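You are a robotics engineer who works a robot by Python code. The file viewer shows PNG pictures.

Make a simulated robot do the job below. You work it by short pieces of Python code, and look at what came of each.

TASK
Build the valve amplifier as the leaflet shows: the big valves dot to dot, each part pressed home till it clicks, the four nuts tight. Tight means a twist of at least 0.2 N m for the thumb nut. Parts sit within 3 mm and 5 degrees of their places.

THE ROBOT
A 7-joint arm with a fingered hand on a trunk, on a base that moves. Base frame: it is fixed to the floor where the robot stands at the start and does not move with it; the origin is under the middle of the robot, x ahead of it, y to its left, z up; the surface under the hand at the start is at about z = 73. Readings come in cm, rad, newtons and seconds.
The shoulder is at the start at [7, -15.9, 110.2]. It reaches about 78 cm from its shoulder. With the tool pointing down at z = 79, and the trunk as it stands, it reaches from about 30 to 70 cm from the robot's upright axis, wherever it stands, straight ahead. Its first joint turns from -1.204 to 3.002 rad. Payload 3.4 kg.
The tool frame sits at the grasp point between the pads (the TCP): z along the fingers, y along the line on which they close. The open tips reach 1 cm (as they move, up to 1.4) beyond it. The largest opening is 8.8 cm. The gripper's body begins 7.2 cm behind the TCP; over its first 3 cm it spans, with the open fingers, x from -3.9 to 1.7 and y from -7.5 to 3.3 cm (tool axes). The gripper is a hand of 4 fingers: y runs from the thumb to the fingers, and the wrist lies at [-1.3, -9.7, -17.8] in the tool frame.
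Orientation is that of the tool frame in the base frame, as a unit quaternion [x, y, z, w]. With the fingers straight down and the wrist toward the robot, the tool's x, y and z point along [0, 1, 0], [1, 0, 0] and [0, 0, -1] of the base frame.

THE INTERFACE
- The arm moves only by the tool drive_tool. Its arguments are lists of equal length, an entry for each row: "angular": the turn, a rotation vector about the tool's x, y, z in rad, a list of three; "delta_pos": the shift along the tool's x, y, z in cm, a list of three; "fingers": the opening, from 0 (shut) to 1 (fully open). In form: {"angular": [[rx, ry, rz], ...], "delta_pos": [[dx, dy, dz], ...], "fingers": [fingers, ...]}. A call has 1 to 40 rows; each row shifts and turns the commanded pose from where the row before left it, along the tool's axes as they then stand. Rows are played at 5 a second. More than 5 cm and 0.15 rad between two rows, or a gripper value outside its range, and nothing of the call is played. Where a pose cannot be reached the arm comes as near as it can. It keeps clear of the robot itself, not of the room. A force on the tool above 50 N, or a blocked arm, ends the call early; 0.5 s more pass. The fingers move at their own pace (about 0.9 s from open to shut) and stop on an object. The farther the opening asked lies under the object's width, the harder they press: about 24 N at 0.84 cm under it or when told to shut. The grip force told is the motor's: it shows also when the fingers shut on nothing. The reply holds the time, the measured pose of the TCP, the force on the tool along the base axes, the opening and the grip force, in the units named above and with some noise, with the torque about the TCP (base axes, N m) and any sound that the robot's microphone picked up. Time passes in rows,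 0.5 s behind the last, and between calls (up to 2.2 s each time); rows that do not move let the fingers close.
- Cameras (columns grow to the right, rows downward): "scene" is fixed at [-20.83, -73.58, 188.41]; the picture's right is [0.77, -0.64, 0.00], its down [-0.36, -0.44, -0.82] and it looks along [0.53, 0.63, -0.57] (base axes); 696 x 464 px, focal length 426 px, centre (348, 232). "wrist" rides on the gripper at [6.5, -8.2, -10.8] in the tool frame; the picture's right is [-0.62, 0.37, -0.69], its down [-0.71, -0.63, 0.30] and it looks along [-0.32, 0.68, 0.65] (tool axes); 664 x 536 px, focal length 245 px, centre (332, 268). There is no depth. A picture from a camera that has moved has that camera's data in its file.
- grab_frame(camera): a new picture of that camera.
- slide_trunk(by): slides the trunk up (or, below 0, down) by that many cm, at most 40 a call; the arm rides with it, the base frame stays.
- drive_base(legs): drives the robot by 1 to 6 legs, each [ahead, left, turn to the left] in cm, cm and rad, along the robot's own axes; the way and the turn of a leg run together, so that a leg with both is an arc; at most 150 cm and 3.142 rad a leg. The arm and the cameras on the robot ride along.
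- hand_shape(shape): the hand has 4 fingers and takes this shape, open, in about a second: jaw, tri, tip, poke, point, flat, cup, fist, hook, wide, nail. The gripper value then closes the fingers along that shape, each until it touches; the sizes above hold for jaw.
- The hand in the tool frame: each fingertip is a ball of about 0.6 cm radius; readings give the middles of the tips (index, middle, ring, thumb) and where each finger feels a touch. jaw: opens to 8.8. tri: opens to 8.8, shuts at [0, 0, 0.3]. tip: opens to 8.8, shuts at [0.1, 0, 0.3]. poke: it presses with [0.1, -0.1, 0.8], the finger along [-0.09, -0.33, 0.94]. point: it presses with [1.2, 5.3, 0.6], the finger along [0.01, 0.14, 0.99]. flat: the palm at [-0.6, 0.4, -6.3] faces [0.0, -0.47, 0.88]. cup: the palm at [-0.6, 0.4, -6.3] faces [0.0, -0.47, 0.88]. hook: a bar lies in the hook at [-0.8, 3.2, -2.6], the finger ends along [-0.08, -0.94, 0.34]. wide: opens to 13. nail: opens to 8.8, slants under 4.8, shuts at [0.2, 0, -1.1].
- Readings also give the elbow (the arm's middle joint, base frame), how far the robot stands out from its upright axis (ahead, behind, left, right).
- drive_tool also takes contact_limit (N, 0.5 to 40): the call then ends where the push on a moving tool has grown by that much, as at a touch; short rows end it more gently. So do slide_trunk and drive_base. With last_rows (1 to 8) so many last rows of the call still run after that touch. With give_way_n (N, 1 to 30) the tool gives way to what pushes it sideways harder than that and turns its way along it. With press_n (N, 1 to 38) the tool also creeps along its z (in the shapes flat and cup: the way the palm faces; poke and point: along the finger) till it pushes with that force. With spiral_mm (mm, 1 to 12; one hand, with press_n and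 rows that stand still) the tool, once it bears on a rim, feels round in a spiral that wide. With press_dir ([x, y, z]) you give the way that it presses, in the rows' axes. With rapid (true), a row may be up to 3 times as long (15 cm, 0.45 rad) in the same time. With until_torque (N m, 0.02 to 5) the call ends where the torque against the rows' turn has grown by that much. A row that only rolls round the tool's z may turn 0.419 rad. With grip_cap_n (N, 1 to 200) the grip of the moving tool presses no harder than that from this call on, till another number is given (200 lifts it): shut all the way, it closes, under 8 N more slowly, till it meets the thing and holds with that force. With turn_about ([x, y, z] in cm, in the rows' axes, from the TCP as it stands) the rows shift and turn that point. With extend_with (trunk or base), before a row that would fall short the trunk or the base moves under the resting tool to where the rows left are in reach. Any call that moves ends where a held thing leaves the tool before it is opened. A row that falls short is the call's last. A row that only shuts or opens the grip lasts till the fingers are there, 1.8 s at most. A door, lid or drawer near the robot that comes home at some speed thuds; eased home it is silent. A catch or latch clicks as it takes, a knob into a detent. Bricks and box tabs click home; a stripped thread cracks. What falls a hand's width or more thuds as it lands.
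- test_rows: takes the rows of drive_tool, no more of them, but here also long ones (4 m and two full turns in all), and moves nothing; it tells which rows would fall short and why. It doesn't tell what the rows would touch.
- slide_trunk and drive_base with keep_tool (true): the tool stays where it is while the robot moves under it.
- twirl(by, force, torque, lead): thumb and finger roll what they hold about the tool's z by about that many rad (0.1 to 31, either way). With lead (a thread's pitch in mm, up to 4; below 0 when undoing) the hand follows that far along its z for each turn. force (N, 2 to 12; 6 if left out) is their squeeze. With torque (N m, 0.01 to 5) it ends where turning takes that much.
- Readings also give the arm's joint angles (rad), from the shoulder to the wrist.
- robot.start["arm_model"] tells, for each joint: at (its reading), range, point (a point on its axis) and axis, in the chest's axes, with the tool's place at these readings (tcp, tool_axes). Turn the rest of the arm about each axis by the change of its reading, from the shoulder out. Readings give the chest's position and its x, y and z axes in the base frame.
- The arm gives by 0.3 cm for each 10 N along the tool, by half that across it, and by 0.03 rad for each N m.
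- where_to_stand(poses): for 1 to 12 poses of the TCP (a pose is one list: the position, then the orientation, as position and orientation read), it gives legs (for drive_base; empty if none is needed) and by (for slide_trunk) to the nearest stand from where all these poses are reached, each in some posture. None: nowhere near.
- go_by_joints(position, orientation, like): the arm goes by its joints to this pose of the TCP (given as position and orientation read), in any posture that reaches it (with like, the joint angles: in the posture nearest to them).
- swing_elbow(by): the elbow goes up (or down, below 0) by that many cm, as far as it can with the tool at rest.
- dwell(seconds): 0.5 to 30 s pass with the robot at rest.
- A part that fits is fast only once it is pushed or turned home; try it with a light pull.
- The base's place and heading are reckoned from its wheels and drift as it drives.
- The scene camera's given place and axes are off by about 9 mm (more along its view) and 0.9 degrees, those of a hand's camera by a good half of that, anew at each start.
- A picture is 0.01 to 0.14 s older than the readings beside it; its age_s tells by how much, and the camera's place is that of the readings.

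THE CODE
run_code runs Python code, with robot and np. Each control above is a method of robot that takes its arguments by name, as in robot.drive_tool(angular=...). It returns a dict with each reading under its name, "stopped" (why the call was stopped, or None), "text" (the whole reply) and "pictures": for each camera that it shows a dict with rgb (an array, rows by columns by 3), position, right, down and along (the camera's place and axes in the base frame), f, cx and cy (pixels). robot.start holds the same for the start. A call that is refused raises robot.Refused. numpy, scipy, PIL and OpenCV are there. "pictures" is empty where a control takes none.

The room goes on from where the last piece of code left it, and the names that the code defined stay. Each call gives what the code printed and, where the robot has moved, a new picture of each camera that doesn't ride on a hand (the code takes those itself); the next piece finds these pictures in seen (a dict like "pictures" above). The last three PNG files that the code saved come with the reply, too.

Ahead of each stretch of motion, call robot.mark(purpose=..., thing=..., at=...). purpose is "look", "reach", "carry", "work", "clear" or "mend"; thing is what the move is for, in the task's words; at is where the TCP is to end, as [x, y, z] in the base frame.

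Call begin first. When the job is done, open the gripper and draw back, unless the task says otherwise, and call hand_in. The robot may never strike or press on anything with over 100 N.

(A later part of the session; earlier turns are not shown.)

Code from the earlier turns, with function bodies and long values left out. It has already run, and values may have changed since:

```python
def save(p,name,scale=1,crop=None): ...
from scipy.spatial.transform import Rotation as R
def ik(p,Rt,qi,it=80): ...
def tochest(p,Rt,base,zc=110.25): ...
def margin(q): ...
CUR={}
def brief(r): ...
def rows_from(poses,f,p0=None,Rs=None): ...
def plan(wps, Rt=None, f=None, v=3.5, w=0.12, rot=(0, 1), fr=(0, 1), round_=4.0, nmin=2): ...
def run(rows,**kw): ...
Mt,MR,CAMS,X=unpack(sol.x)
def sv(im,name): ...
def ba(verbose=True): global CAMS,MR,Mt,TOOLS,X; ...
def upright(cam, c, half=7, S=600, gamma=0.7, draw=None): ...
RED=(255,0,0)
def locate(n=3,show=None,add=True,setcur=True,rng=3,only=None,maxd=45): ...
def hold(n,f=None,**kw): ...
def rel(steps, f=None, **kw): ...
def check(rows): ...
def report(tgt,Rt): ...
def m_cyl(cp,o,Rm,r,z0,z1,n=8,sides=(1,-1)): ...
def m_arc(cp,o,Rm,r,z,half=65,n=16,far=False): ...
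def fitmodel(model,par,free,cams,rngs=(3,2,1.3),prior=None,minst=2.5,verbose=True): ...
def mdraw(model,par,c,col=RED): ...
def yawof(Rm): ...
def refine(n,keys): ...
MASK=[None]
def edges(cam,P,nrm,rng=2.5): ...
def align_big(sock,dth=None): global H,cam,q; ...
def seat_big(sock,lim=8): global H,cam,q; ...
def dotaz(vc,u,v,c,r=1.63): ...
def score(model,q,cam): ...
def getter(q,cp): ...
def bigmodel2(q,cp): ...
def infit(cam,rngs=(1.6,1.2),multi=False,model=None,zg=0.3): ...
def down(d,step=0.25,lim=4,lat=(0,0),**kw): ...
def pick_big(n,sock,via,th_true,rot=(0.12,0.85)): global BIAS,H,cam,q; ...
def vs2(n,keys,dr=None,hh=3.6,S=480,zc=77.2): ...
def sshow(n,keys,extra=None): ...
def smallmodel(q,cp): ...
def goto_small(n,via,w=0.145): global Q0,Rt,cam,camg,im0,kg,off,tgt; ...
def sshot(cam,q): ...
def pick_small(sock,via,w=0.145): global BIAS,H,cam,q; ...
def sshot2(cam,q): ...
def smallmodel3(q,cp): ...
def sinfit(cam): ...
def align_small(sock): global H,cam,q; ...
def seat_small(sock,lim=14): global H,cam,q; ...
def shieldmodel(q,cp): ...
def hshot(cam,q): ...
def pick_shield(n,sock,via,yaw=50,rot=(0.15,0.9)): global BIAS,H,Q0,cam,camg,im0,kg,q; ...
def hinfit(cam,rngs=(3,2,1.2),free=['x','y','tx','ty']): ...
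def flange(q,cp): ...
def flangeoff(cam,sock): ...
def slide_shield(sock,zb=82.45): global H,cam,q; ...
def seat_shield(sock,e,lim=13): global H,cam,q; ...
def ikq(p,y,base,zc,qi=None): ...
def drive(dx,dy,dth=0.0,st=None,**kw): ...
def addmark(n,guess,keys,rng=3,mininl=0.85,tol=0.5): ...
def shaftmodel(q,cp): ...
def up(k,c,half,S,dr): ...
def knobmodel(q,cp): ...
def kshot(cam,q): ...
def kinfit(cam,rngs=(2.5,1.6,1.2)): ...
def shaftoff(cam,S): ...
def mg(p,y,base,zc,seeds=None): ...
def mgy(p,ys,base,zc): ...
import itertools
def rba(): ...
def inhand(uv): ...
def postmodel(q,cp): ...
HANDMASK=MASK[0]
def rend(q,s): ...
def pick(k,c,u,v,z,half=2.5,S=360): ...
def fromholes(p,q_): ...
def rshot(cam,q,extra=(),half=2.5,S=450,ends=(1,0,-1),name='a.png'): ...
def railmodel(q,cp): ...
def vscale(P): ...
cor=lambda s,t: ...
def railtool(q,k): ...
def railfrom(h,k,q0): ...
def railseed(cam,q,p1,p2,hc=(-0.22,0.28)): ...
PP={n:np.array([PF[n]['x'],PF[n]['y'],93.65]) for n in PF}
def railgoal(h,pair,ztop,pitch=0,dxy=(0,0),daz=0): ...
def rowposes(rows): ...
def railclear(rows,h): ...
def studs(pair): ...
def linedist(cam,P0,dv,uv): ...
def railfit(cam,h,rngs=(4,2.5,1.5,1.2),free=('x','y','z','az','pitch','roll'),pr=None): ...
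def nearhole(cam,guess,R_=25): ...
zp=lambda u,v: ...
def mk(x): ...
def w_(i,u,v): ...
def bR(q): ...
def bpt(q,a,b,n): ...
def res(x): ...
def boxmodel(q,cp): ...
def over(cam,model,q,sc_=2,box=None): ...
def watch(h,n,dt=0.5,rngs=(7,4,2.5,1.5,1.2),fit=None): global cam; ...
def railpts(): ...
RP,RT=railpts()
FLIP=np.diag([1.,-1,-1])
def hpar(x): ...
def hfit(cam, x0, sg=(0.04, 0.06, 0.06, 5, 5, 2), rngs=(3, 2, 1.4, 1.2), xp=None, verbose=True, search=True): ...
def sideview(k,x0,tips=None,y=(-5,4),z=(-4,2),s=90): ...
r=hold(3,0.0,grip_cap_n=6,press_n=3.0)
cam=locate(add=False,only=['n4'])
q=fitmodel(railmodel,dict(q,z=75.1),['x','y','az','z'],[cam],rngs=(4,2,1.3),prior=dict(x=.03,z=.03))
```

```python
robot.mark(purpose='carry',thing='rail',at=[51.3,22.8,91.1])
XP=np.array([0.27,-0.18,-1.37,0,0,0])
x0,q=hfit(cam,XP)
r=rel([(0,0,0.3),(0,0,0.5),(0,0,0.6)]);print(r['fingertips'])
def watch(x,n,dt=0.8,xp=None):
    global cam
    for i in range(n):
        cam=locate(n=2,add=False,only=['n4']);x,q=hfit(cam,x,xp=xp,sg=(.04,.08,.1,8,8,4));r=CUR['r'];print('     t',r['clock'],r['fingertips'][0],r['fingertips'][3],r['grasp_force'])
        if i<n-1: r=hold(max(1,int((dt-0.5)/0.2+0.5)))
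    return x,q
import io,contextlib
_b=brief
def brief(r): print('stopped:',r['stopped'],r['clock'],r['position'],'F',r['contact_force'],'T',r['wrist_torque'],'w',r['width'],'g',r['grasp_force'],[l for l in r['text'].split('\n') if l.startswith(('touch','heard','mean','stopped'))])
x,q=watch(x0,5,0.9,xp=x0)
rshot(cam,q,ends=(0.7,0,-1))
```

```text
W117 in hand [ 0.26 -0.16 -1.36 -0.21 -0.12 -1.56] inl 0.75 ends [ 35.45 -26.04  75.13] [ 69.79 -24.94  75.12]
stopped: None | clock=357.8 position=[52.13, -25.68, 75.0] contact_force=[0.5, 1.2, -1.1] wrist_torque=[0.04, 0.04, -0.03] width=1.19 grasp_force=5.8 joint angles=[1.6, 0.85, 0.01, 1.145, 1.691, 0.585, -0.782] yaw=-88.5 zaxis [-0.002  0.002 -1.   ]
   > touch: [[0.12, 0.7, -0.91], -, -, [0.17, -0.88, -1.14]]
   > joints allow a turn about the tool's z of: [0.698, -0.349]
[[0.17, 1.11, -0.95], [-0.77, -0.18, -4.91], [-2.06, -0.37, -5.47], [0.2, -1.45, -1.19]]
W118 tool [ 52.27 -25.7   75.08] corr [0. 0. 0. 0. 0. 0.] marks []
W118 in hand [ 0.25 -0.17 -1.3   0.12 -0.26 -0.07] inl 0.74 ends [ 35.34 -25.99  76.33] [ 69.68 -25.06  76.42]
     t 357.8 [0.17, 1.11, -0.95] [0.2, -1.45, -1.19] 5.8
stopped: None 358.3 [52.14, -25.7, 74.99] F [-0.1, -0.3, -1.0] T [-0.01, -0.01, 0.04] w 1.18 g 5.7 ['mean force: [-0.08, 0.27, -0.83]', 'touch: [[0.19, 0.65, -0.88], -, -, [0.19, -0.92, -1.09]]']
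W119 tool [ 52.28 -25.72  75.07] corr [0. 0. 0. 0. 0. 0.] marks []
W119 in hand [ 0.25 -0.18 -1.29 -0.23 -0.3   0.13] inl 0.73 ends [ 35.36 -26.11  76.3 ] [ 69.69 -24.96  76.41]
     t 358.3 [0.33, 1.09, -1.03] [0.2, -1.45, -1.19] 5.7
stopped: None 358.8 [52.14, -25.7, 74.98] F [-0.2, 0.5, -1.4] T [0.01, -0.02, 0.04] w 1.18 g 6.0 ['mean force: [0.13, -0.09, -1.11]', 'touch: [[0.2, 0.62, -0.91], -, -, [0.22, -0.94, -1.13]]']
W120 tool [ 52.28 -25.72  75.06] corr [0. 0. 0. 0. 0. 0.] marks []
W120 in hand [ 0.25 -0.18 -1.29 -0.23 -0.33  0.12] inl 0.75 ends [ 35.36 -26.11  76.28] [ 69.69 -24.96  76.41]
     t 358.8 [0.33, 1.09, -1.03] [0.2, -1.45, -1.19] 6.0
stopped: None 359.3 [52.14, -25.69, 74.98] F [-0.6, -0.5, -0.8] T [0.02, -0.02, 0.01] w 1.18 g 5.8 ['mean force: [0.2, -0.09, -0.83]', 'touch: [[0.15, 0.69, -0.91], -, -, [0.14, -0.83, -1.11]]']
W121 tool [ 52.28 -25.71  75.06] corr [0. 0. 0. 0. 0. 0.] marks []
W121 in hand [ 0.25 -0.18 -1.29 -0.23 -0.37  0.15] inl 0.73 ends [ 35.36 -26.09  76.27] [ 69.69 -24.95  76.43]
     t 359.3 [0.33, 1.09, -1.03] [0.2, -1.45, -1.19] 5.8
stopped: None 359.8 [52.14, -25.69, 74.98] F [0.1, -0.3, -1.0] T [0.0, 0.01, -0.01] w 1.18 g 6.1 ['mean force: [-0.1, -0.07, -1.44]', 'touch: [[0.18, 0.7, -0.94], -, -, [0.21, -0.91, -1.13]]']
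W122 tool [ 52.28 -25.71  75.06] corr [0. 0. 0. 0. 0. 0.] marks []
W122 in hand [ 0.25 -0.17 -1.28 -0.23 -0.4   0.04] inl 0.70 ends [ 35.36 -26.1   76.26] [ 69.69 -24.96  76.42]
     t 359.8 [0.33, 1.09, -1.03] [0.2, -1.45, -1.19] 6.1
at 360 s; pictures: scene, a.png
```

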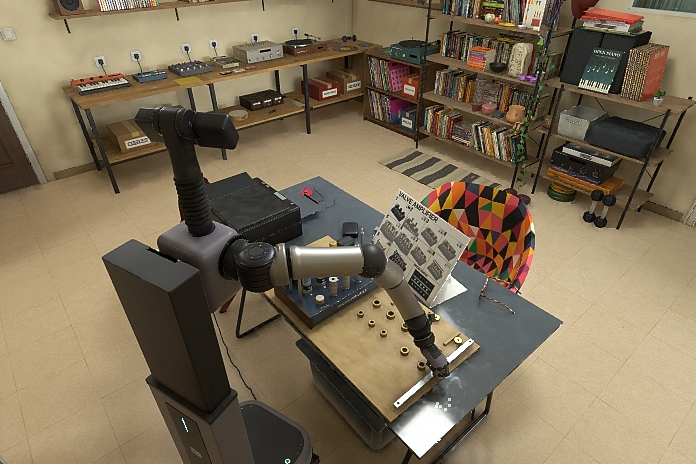

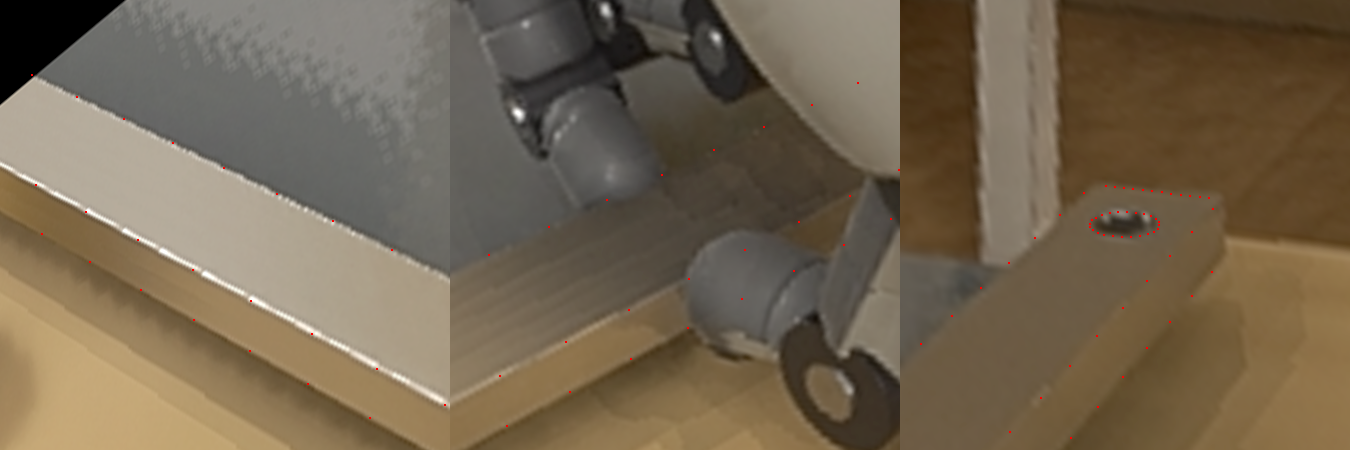

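```python
XH=x;HR=hpar(x)
hov,Rt=railgoal(HR,'F',95.4,pitch=-1.0)
print(hov,yawof(Rt))
mid=np.array([hov[0],8.0,84.0])
rows=plan([(52.2,-25.5,79.5),(51.3,-5,80),mid],Rt,None,v=2.8,round_=6);railclear(rows,HR);check(rows)
r=run(rows)
cam=locate();x,q=hfit(cam,XH,sg=(.04,.08,.1,8,8,4));print(r['fingertips'])
rshot(cam,q,ends=(0.7,0,-1));save(cam,'b.png',1.5)
```

```text
[51.09238773 22.71690682 94.11308096] -88.98095939497342
17 {'chassis': (6.6, 16), 'shields': (8.2, 16), 'valves': (14.5, 16), 'nearposts': (13.7, 16), 'farposts': (13.4, 16), 'holders': (3.9, 4), 'leaflet': (3.0, 9), 'robot': (12.9, 15), 'knobs': (8.0, 16)}
stopped: None 363.6 [51.2, 8.08, 83.95] F [0.6, 0.3, -1.6] T [0.01, 0.02, -0.03] w 1.17 g 5.9 ['touch: [[0.2, 0.65, -0.91], -, -, [0.25, -0.93, -1.14]]']
W123 tool [51.14  8.01 83.95] corr [-0.012 -0.009  0.     0.     0.    -0.   ] marks [('n2', [0.1, 0.0]), ('n3', [-0.3, 0.0])]
W123 in hand [ 0.24 -0.17 -1.26 -0.17 -0.82 -0.09] inl 0.72 ends [34.2   7.79 84.67] [68.52  8.6  85.75]
[[0.33, 1.09, -1.03], [-0.73, -0.1, -5.04], [-2.06, -0.37, -5.47], [0.2, -1.45, -1.19]]
at 364 s; pictures: scene, a.png, b.png
```

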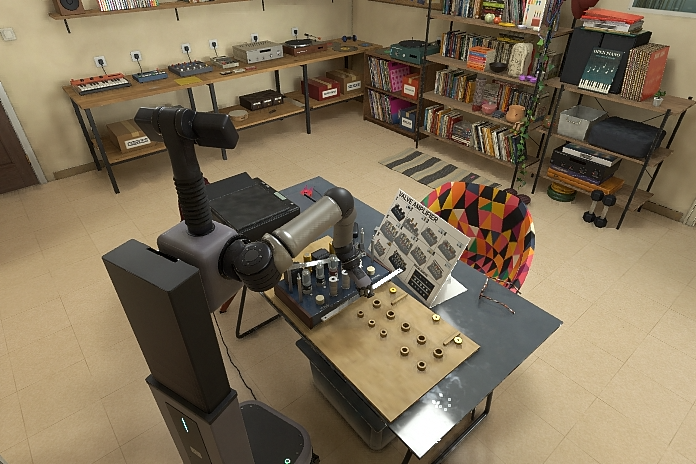

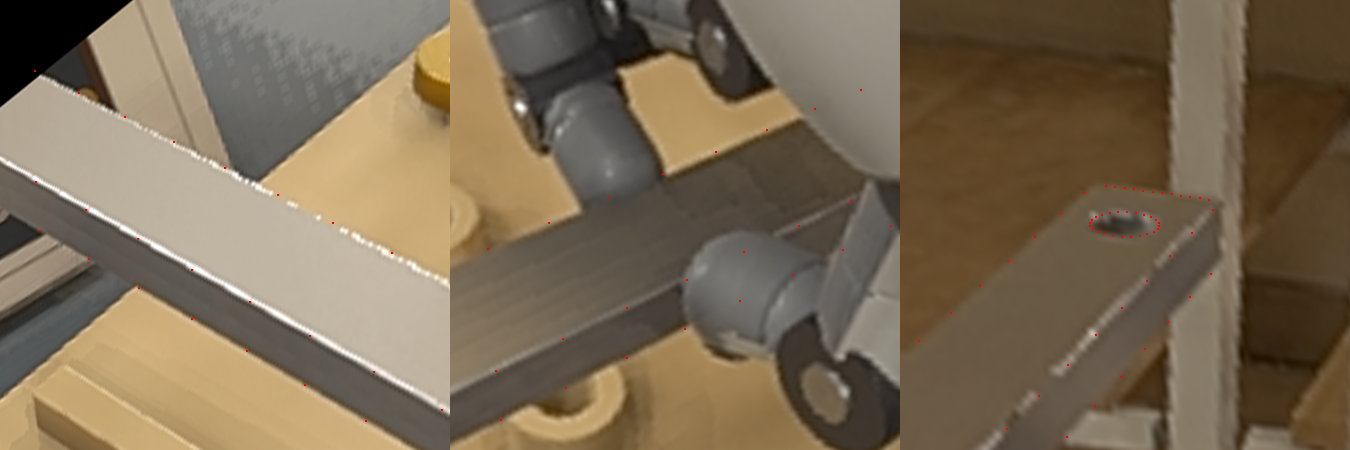

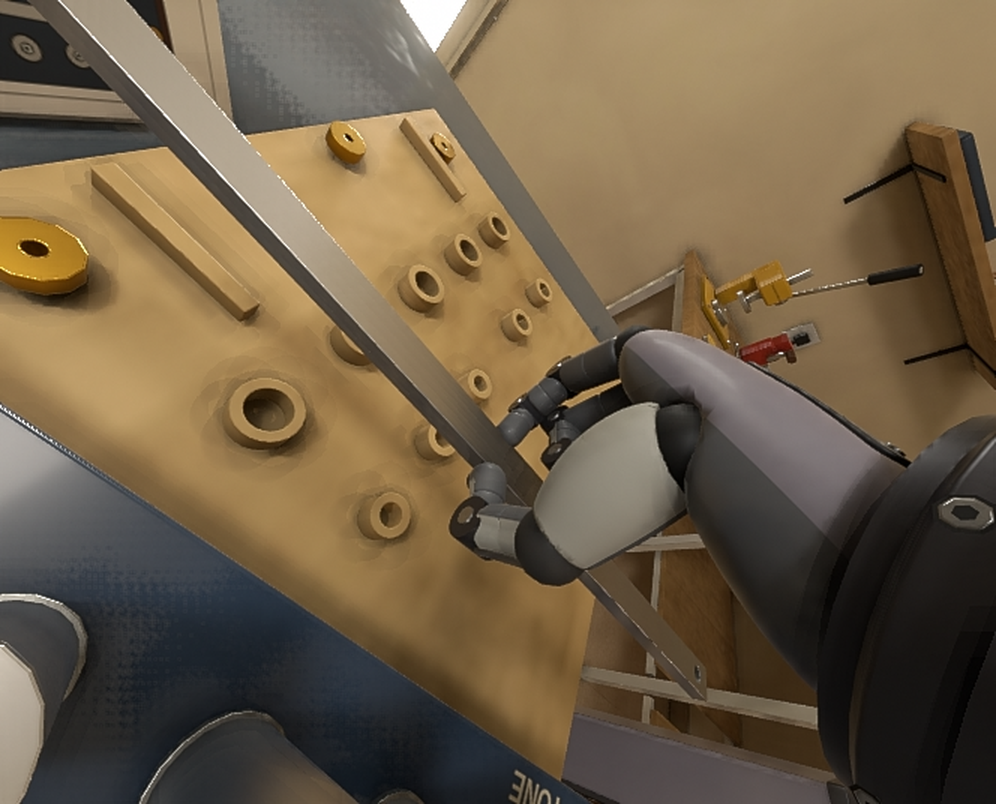

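```python
XH=x.copy();xx=x+[0,0,0.015,0,-0.3,0];HR=hpar(xx)
hov,Rt=railgoal(HR,'F',95.3,pitch=-1.2)
rows=plan([(hov[0],11,95.2),(hov[0],hov[1]-1.5,95.0),hov],Rt,None,v=2.6,round_=5);railclear(rows,HR);check(rows)
r=run(rows)
cam=locate();report(hov,Rt);x,q=hfit(cam,XH,sg=(.04,.06,.06,8,8,3));print(r['fingertips'],PP['NF'],PP['FF'])
rshot(cam,q,studs('F'),ends=(0.9,0,-1),half=3);save(cam,'b.png',1.5)
```

```text
12 {'chassis': (6.8, 0), 'shields': (6.8, 11), 'valves': (2.9, 11), 'nearposts': (0.3, 11), 'farposts': (1.0, 11), 'holders': (8.5, 0), 'leaflet': (3.3, 11), 'robot': (12.9, 3), 'knobs': (8.0, 0)}
stopped: None 366.6 [51.16, 22.81, 93.95] F [0.2, 0.0, -1.9] T [-0.01, -0.02, 0.0] w 1.17 g 5.9 ['touch: [[0.2, 0.7, -0.86], -, -, [0.16, -0.95, -1.11]]']
W124 tool [51.18 22.76 93.96] corr [ 0.014  0.008 -0.014  0.    -0.    -0.001] marks [('d2', [-0.2, 0.1]), ('d5', [0.2, -0.2])]
   err [ 0.1   0.04 -0.1 ] rot err [-0.001  0.005 -0.006]
W124 in hand [ 0.23 -0.18 -1.27 -0.28 -0.63  0.41] inl 0.63 ends [34.25 22.64 95.1 ] [68.59 23.25 95.36]
[[0.33, 1.09, -1.03], [-0.73, -0.1, -5.04], [-2.06, -0.37, -5.47], [0.2, -1.45, -1.19]] [34.16260519 22.52012513 93.65      ] [68.48471217 23.26601767 93.65      ]
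at 367 s; pictures: scene, a.png, b.png
```

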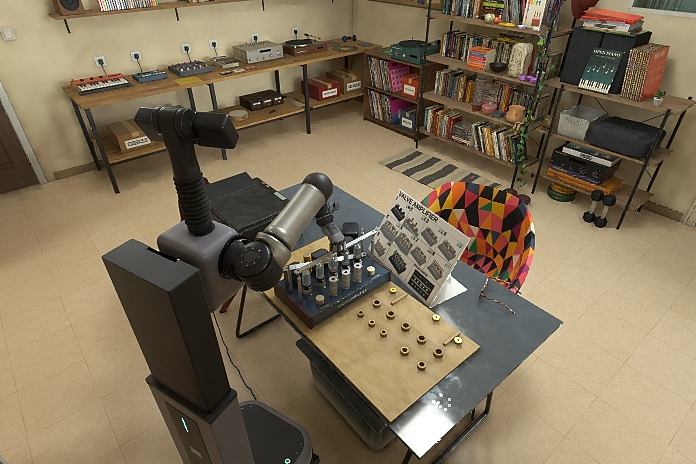

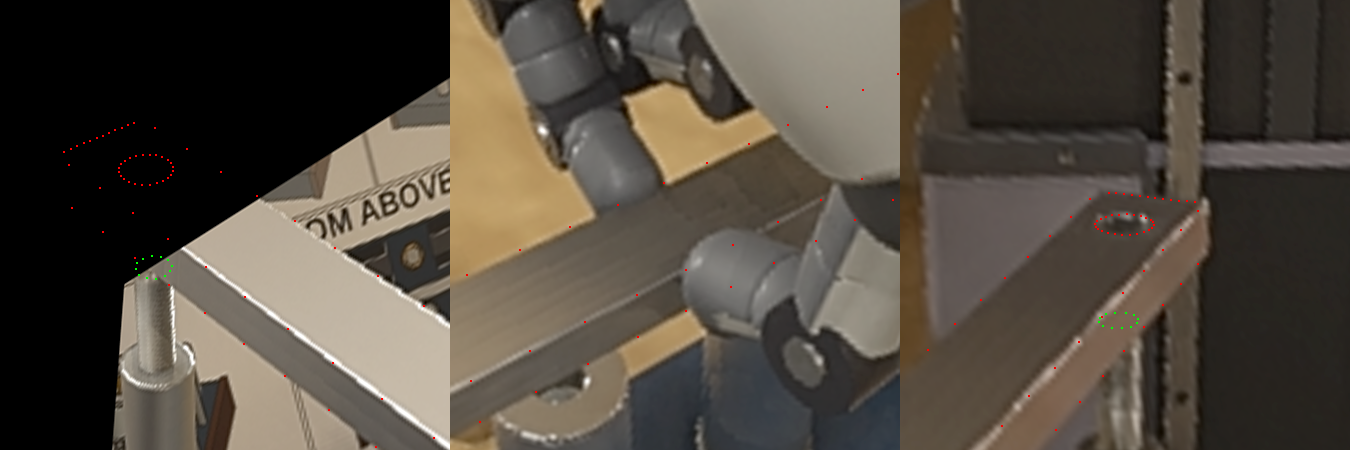

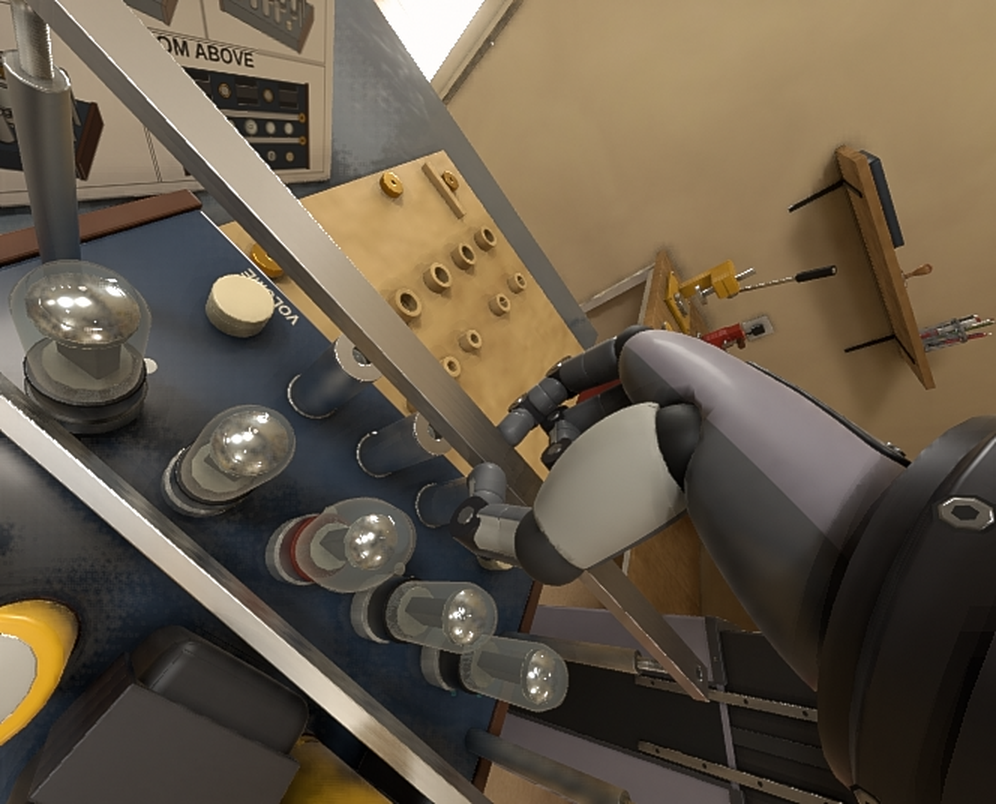

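```python
def postonly(q,cp):
    o=np.array([q['x'],q['y'],0]);Rm=np.eye(3)
    return m_cyl(cp,o,Rm,0.6,q['zs']-q.get('len',4.0),q['zs']-0.3,n=16)+m_arc(cp,o,Rm,0.58,q['zs'],half=70,n=10)
def postoff(cam,n,ln=4.0):
    q=dict(x=PP[n][0],y=PP[n][1],zs=91.68,len=ln);v=PP[n]-cam['position'];a=v[:2]/np.linalg.norm(v[:2])
    f=fitmodel(postonly,q,['x','y','zs'],[cam],rngs=(2.2,1.5,1.2),prior=dict(x=.05,y=.05,zs=.05),verbose=False)
    d=np.array([f['x'],f['y']])-PP[n][:2];print(n,'off',np.round(d,3),'across (left +) %.3f'%(d@[-a[1],a[0]]),'dz %.2f'%(f['zs']-91.68));return f
fs={n:postoff(cam,n) for n in ('FF','NF')}
ims=[upright(cam,PP[n]-[0,0,1.5],half=(2.2,3.3),S=760,gamma=0.6,draw=mdraw(postonly,fs[n],cam,(0,255,0))+[(RP@railtool(q,cam['key'])[1].T@TOOLS[cam['key']][1].T+[q['x'],q['y'],q['z']],RED)])[0] for n in ('FF','NF')]
sv(np.hstack(ims),'a.png')
for sg in [(.02,.03,.03,8,8,1),(.04,.06,.06,8,8,3),(.3,.3,.3,8,8,3)]: hfit(cam,x,xp=[0.25,-0.175,-1.25,0,0,0],sg=sg,search=False)
```

```text
FF off [0.032 0.009] across (left +) 0.026 dz -0.01
NF off [ 0.008 -0.006] across (left +) 0.008 dz 0.06
W124 in hand [ 0.25 -0.17 -1.26 -0.24 -0.59  0.37] inl 0.63 ends [34.26 22.64 95.1 ] [68.6  23.23 95.34]
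W124 in hand [ 0.24 -0.18 -1.27 -0.26 -0.61  0.44] inl 0.63 ends [34.25 22.64 95.1 ] [68.6  23.25 95.35]
W124 in hand [-0.07 -0.15 -1.23 -0.42 -0.83  0.33] inl 0.65 ends [33.95 22.56 95.  ] [68.29 23.26 95.37]
at 367 s; pictures: a.png
```

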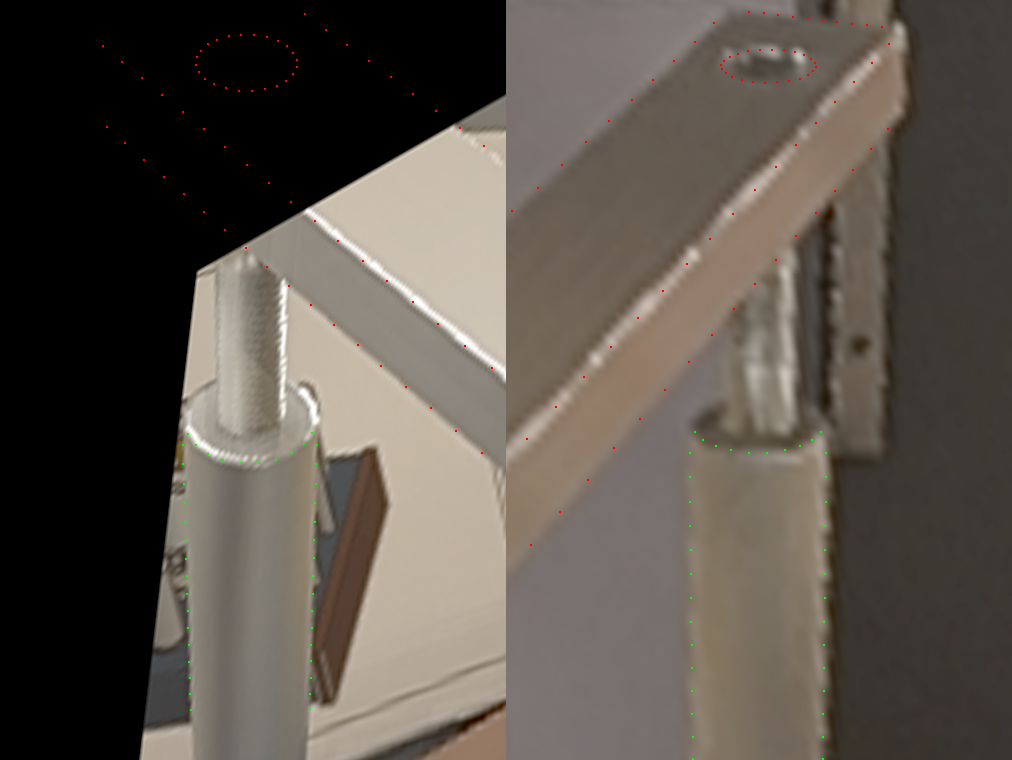

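```python
XH=np.array([0.245,-0.175,-1.26,-0.25,-0.6,0.3])
def rcorr(q,pair,dz,dpitch=0,off=None):
    a=PP['N'+pair][:2]+(off['N'] if off else 0);b=PP['F'+pair][:2]+(off['F'] if off else 0);c=(a+b)/2;az=np.degrees(np.arctan2(*(b-a)[::-1]))
    d=np.r_[c-[q['x'],q['y']],dz];da=az-q['az'];print('shift',np.round(d,3),'turn %.2f'%da)
    Rr=R.from_euler('ZY',[da,dpitch],degrees=True).as_matrix();o=np.array([q['x'],q['y'],q['z']])
    return o+d+Rr@(CUR['p']-o),Rr@CUR['R']
x,q=hfit(cam,XH,sg=(.02,.04,.04,8,8,2),search=False)
OFF=dict(N=np.array([0.005,-0.005]),F=np.array([0.025,0.01]))
tg,Rt=rcorr(q,'F',-0.42,off=OFF)
robot.mark(purpose='carry',thing='rail',at=(tg-[0,0,2.3]).tolist())
r=run(rows_from([(tg+[0,0,0.2],Rt),(tg,Rt)],[0,0]))
cam=locate();report(tg,Rt);x,q=hfit(cam,XH,sg=(.02,.04,.04,8,8,2))
def pshot(cam,q,pair,name='a.png'):
    fs={n:postoff(cam,n) for n in ('F'+pair,'N'+pair)}
    P=RP@bR(q).T+[q['x'],q['y'],q['z']]
    sv(np.hstack([upright(cam,PP[n]-[0,0,1.0],half=(2.4,3.0),S=700,gamma=0.6,draw=mdraw(postonly,fs[n],cam,(0,255,0))+[(P,RED)])[0] for n in fs]),name);return fs
fs=pshot(cam,q,'F')
```

```text
W124 in hand [ 0.24 -0.18 -1.27 -0.26 -0.61  0.44] inl 0.63 ends [34.26 22.64 95.1 ] [68.6  23.24 95.35]
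shift [-0.09  -0.046 -0.42 ] turn 0.26
stopped: None 367.5 [50.96, 22.56, 93.43] F [0.1, 0.3, -1.4] T [-0.01, 0.04, 0.0] w 1.17 g 5.5 ['touch: [[0.15, 0.69, -0.91], -, -, [0.18, -0.9, -1.13]]']
W125 tool [51.06 22.67 93.49] corr [ 0.     0.049  0.001  0.    -0.    -0.001] marks [('d2', [-0.1, 0.2]), ('d5', [0.1, -0.2])]
   err [-0.03 -0.04 -0.05] rot err [-0.     0.001  0.005]
W125 in hand [ 0.24 -0.18 -1.27 -0.28 -0.73  0.39] inl 0.62 ends [34.14 22.38 94.62] [68.47 23.33 94.89]
FF off [0.041 0.028] across (left +) 0.046 dz -0.00
NF off [ 0.014 -0.01 ] across (left +) 0.014 dz 0.03
at 368 s; pictures: scene, a.png
```

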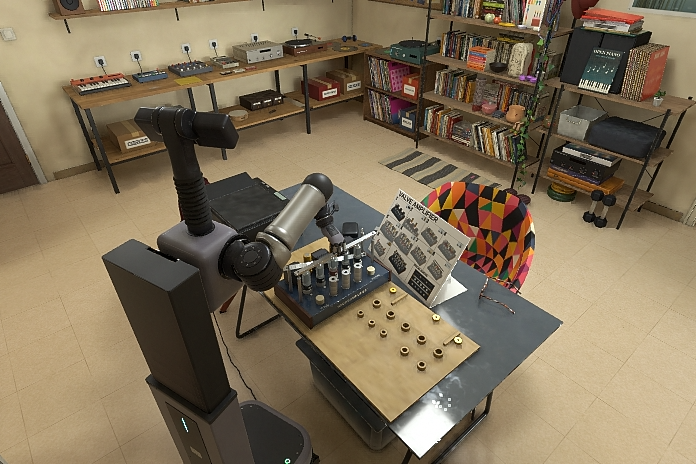

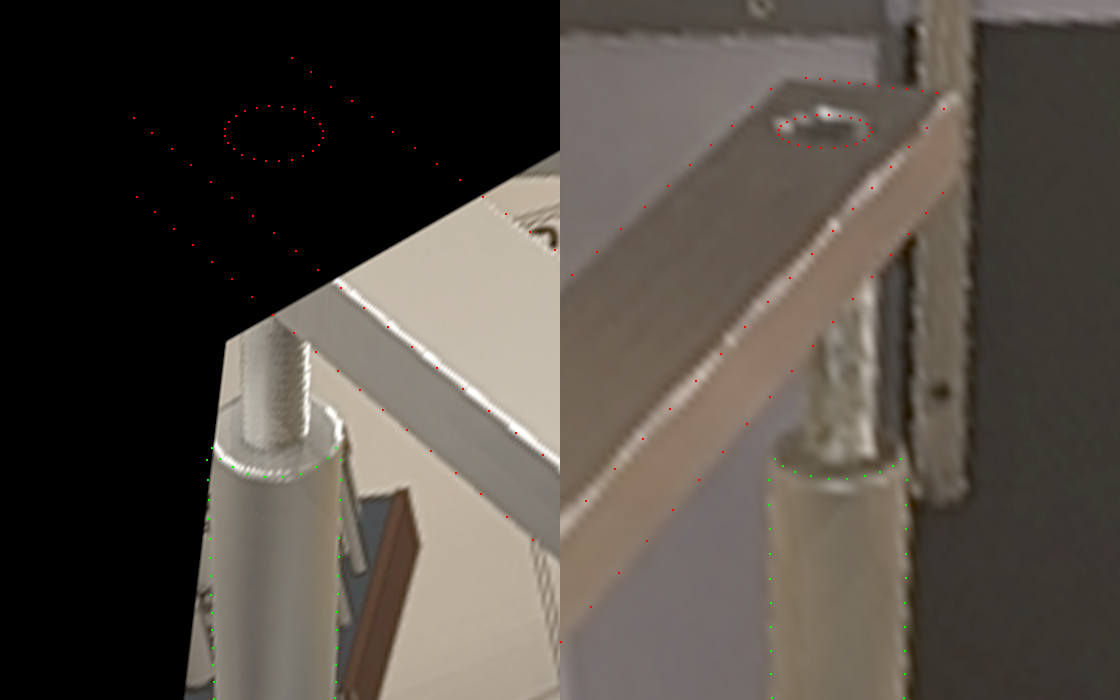

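```python
OFF=dict(N=np.array([0.01,-0.01]),F=np.array([0.035,0.02]))
tg,Rt=rcorr(q,'F',0.0,off=OFF)
rv=R.from_matrix(Rt@CUR['R'].T).as_rotvec();Rt2=R.from_rotvec(0.85*rv).as_matrix()@CUR['R']
r=run(rows_from([(tg,Rt2)],[0]))
cam=locate();report(tg,Rt);x,q=hfit(cam,XH,sg=(.02,.04,.04,8,8,2))
fs=pshot(cam,q,'F')
```

```text
shift [0.04  0.044 0.   ] turn -0.28
stopped: None 367.8 [50.96, 22.55, 93.45] F [-0.4, 0.1, -1.9] T [0.02, -0.01, 0.01] w 1.17 g 6.1 ['touch: [[0.21, 0.78, -0.99], -, -, [0.19, -0.95, -1.21]]']
W126 tool [51.08 22.68 93.53] corr [ 0.017  0.068  0.028  0.    -0.    -0.   ] marks [('d2', [0.0, 0.2]), ('d5', [-0.1, -0.2])]
   err [-0.02 -0.03  0.04] rot err [0.    0.    0.005]
W126 in hand [ 0.24 -0.18 -1.27 -0.24 -0.43  0.39] inl 0.63 ends [34.16 22.4  94.76] [68.5  23.34 94.84]
FF off [0.087 0.042] across (left +) 0.084 dz 0.01
NF off [ 0.014 -0.009] across (left +) 0.013 dz 0.05
at 368 s; pictures: scene, a.png
```

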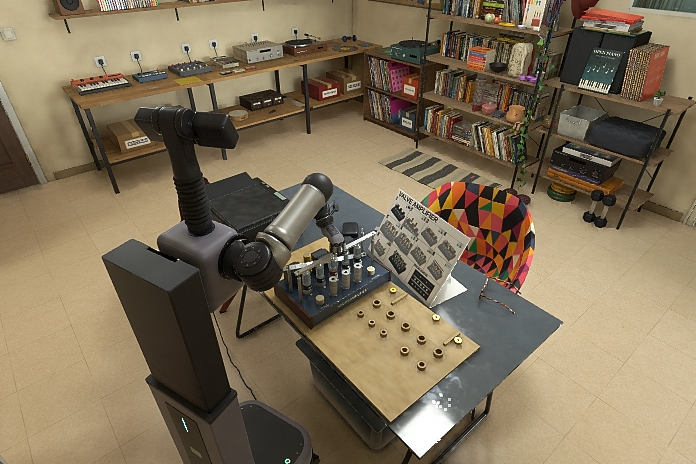

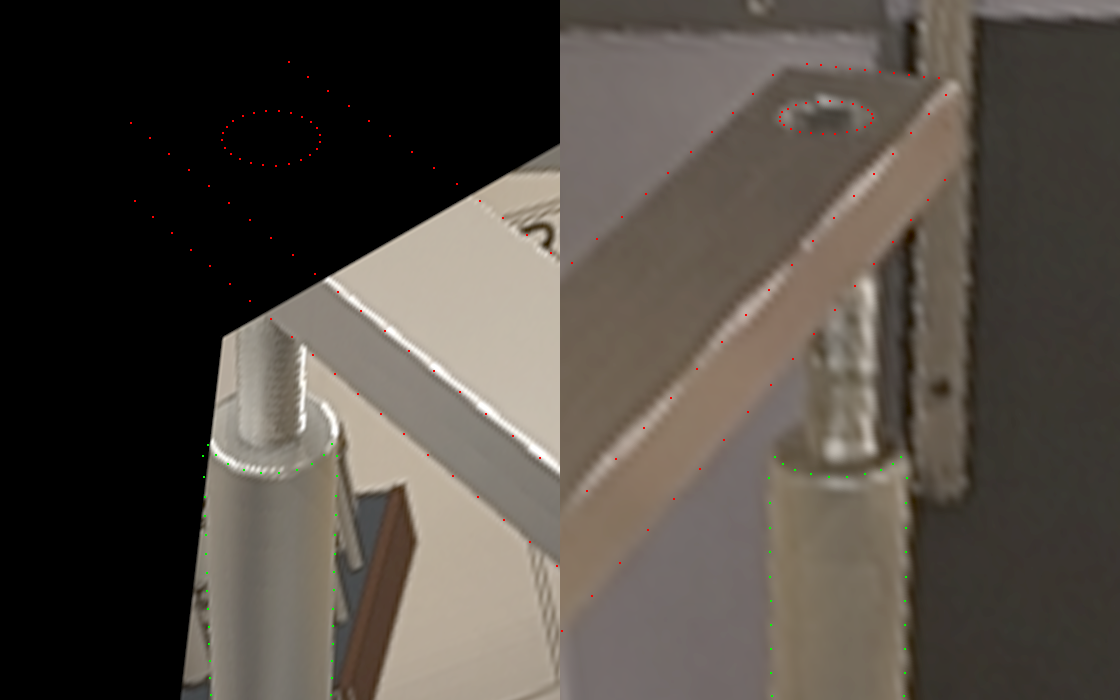

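```python
r=rel([(0,0,-0.2)])
cam=locate();x,q=hfit(cam,XH,sg=(.02,.04,.04,8,8,2))
fs=pshot(cam,q,'F')
```

```text
stopped: None 369.1 [50.98, 22.76, 93.43] F [0.1, 0.2, -1.0] T [0.0, 0.01, -0.04] w 1.17 g 5.4 ['touch: [[0.15, 0.65, -0.95], -, -, [0.17, -1.01, -1.02]]']
W127 tool [51.05 22.73 93.42] corr [ 0.007 -0.009 -0.053 -0.    -0.     0.   ] marks [('d2', [-0.1, -0.1]), ('d5', [0.1, 0.2])]
W127 in hand [ 0.24 -0.18 -1.27 -0.22 -0.56  0.47] inl 0.64 ends [34.13 22.45 94.6 ] [68.46 23.38 94.76]
FF off [ 0.087 -0.001] across (left +) 0.048 dz -0.00
NF off [ 0.031 -0.034] across (left +) 0.043 dz 0.09
at 369 s; pictures: scene, a.png
```

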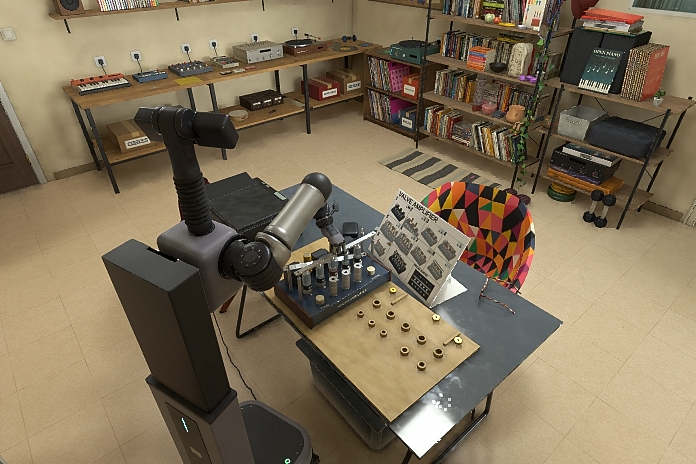

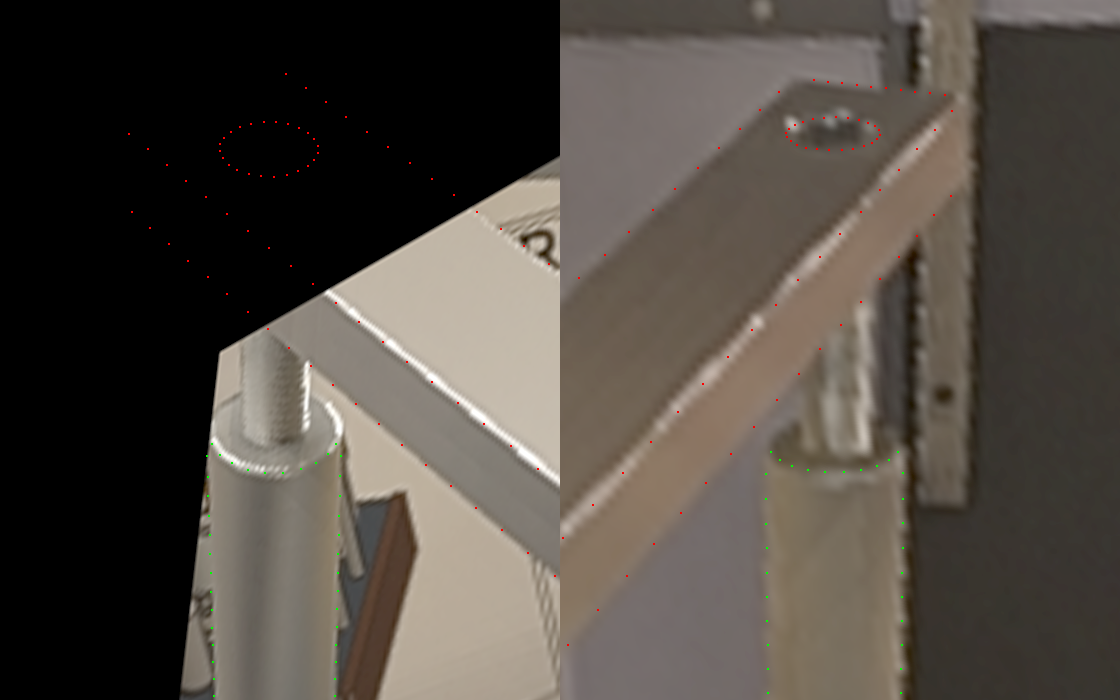

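```python
p=CUR['p'].copy();Rt=R.from_euler('z',-0.12,degrees=True).as_matrix()@CUR['R']
r=run(rows_from([(p+[0.06,-0.03,-z],Rt) for z in (0.1,0.25,0.45,0.7,1.0)],[0]*5))
cam=locate();x,q=hfit(cam,XH,sg=(.04,.04,.04,8,8,2));print(r['fingertips'])
fs=pshot(cam,q,'F')
```

```text
stopped: None 370.5 [51.22, 22.95, 92.16] F [0.4, 0.1, -0.9] T [-0.03, -0.02, -0.01] w 1.17 g 6.2 ['touch: [[0.2, 0.69, -0.89], -, -, [0.18, -0.9, -1.1]]']
W128 tool [51.16 22.78 92.3 ] corr [-0.017 -0.053  0.025 -0.     0.     0.   ] marks [('d2', [0.2, -0.1])]
W128 in hand [ 0.23 -0.19 -1.28 -0.43 -0.65  0.29] inl 0.64 ends [34.22 22.6  93.5 ] [68.56 23.35 93.65]
[[0.33, 1.09, -1.03], [-0.73, -0.1, -5.04], [-2.06, -0.37, -5.47], [0.2, -1.45, -1.19]]
FF off [0.033 0.026] across (left +) 0.041 dz -0.02
NF off [ 0.024 -0.015] across (left +) 0.022 dz 0.00
at 371 s; pictures: scene, a.png
```

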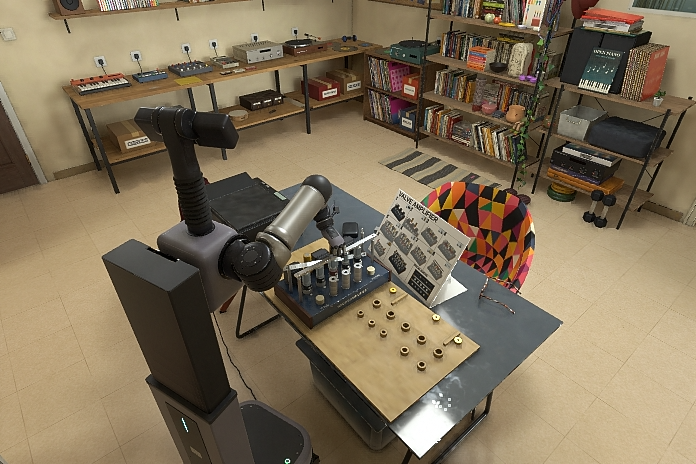

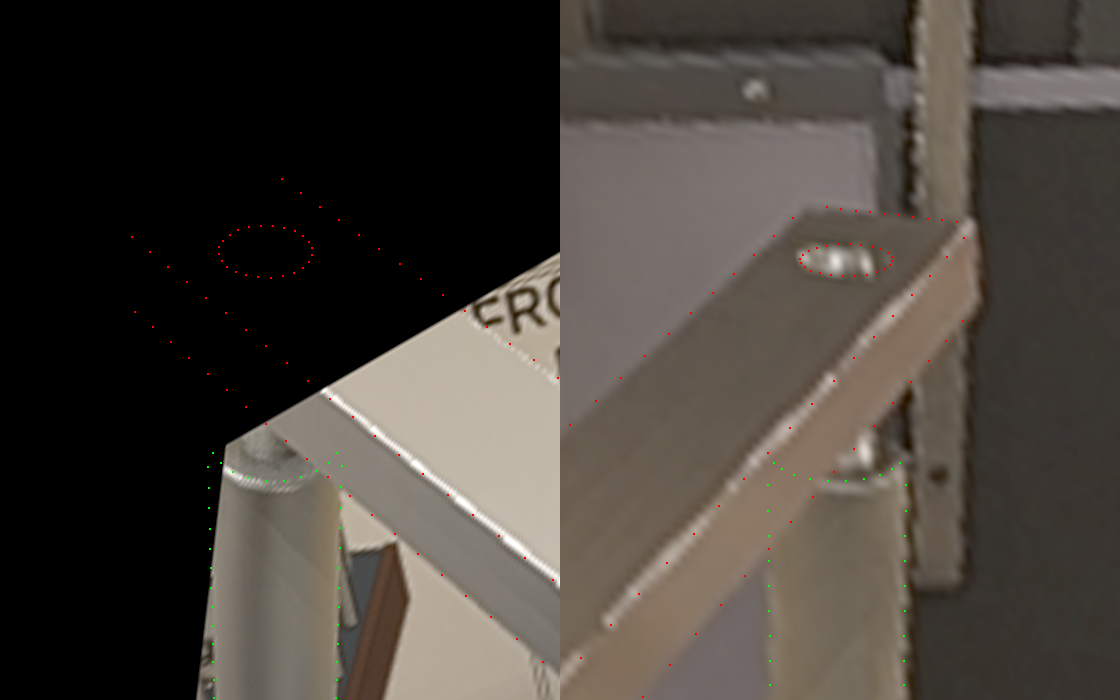

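```python
p=CUR['p'].copy()
r=run(rows_from([(p+[-0.03,-0.06,-z],CUR['R']) for z in (0.35,0.7,0.95,1.15)],[0]*4))
cam=locate();x,q=hfit(cam,XH,sg=(.04,.04,.06,8,8,2));print(r['fingertips'])
rshot(cam,q,ends=(0.8,0,-1))
```

```text
stopped: None 371.9 [51.04, 22.77, 91.13] F [-0.2, 0.6, 0.2] T [0.0, 0.0, 0.01] w 1.17 g 6.3 ['touch: [[0.11, 0.74, -0.86], -, -, [0.22, -0.94, -1.17]]']
W129 tool [51.12 22.66 91.15] corr [ 0.011 -0.05   0.011 -0.    -0.    -0.   ] marks [('d3', [0.1, -0.2])]
W129 in hand [ 0.23 -0.2  -1.29 -0.31 -0.34  0.19] inl 0.62 ends [34.18 22.52 92.44] [68.52 23.19 92.44]
[[0.33, 1.09, -1.03], [-0.73, -0.1, -5.04], [-2.06, -0.37, -5.47], [0.2, -1.45, -1.19]]
at 372 s; pictures: scene, a.png
```

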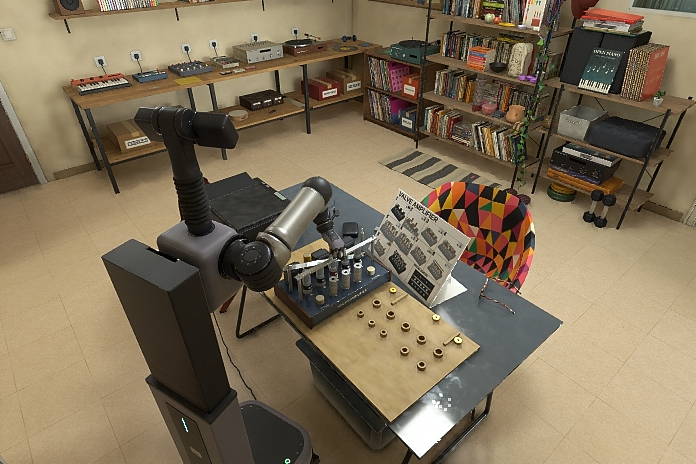

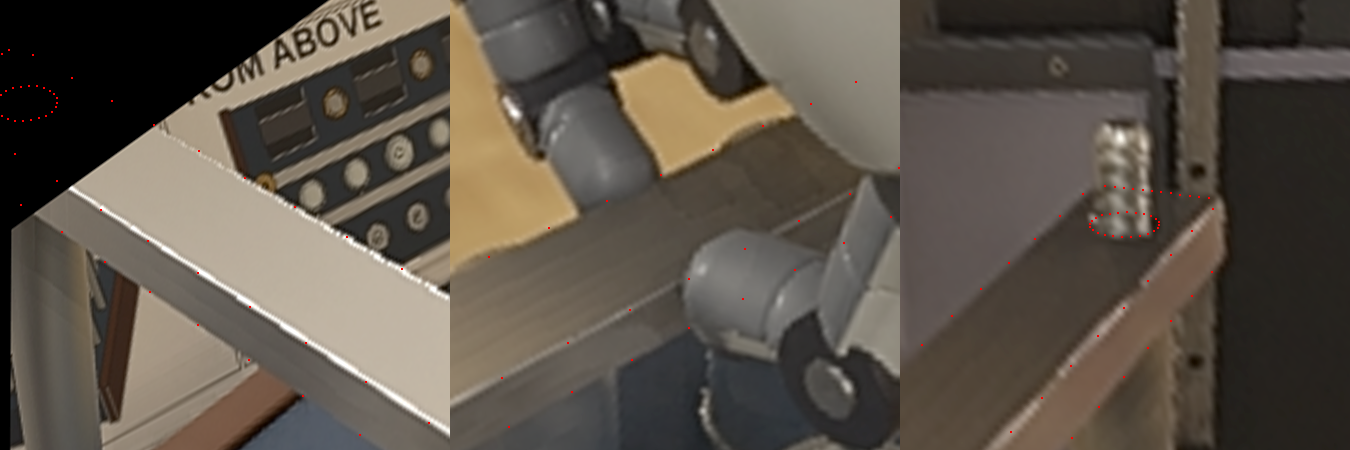

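```python
def Rg(az,lean,tilt): return R.from_euler('ZYX',[az,lean,-tilt],degrees=True).as_matrix()@FLIP
qN=np.array(CUR['r']['joint angles'])
def mgR(p,Rt,base,zc,qi=None):
    q,e=ik(*tochest(p,Rt,base,zc),qN if qi is None else qi,70);return margin(q) if e<5e-3 else -1
PS={'grasp':((47.5,30.7,86.6),Rg(-6.6,11,6)),'lift':((45,31.5,97),Rg(-5,0,0)),'over':((45,44,95),Rg(0,0,-10)),'lay':((45,46,75.5),Rg(0,0,-35)),'regrip':((49,44.5,73.7),Rg(0,0,0)),'up':((50,43,95),Rg(1,0,0)),'place':((51.2,29.1,91),Rg(1,0,0))}
res=[]
for bx,by,th,zc in itertools.product((0,3,5.5),(22,26,30,34),(0.15,0.35,0.55,0.75),(110.3,115.3,120.3)):
    v=[mgR(p,Rt,(bx,by,th),zc) for p,Rt in PS.values()];res.append((round(min(v),2),(bx,by,th),zc,np.round(v,2)))
res.sort(key=lambda x:-x[0])
for x_ in res[:12]: print(x_)
print('here',[round(mgR(p,Rt,(0.11,15.9,0.356),120.5),2) for p,Rt in PS.values()])
ims=[upright(CAMS[k],(49,29,87),half=(8,6),S=520)[0] for k in ('W53','W78','W58','W63')]
sv(np.vstack([np.hstack(ims[:2]),np.hstack(ims[2:])]),'a.png')
```

```text
(np.float64(0.51), (0, 26, 0.75), 120.3, array([0.65, 0.56, 0.68, 0.8 , 0.51, 0.53, 0.75]))
(np.float64(0.46), (0, 30, 0.75), 120.3, array([0.71, 0.46, 0.69, 0.84, 0.61, 0.6 , 0.67]))
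(np.float64(0.46), (0, 34, 0.55), 120.3, array([0.68, 0.5 , 0.71, 0.75, 0.46, 0.59, 0.72]))
(np.float64(0.45), (3, 26, 0.75), 120.3, array([0.69, 0.45, 0.67, 0.73, 0.51, 0.56, 0.63]))
(np.float64(0.44), (0, 26, 0.75), 115.3, array([0.57, 0.44, 0.63, 0.81, 0.57, 0.45, 0.62]))
(np.float64(0.43), (0, 34, 0.55), 115.3, array([0.61, 0.43, 0.65, 0.74, 0.51, 0.51, 0.63]))
(np.float64(0.43), (5.5, 22, 0.75), 115.3, array([0.59, 0.48, 0.57, 0.68, 0.45, 0.43, 0.59]))
(np.float64(0.41), (0, 30, 0.55), 115.3, array([0.55, 0.52, 0.63, 0.73, 0.41, 0.45, 0.7 ]))
(np.float64(0.41), (3, 22, 0.75), 115.3, array([0.55, 0.51, 0.58, 0.73, 0.46, 0.41, 0.67]))
(np.float64(0.41), (3, 26, 0.75), 115.3, array([0.61, 0.41, 0.62, 0.72, 0.56, 0.47, 0.58]))
(np.float64(0.41), (3, 30, 0.55), 115.3, array([0.59, 0.46, 0.63, 0.67, 0.41, 0.47, 0.62]))
(np.float64(0.4), (5.5, 22, 0.75), 120.3, array([0.63, 0.5 , 0.62, 0.63, 0.4 , 0.51, 0.65]))
here [np.float64(0.12), np.float64(0.29), np.float64(0.0), np.float64(0.09), -1, -1, np.float64(0.3)]
at 372 s; pictures: a.png
```

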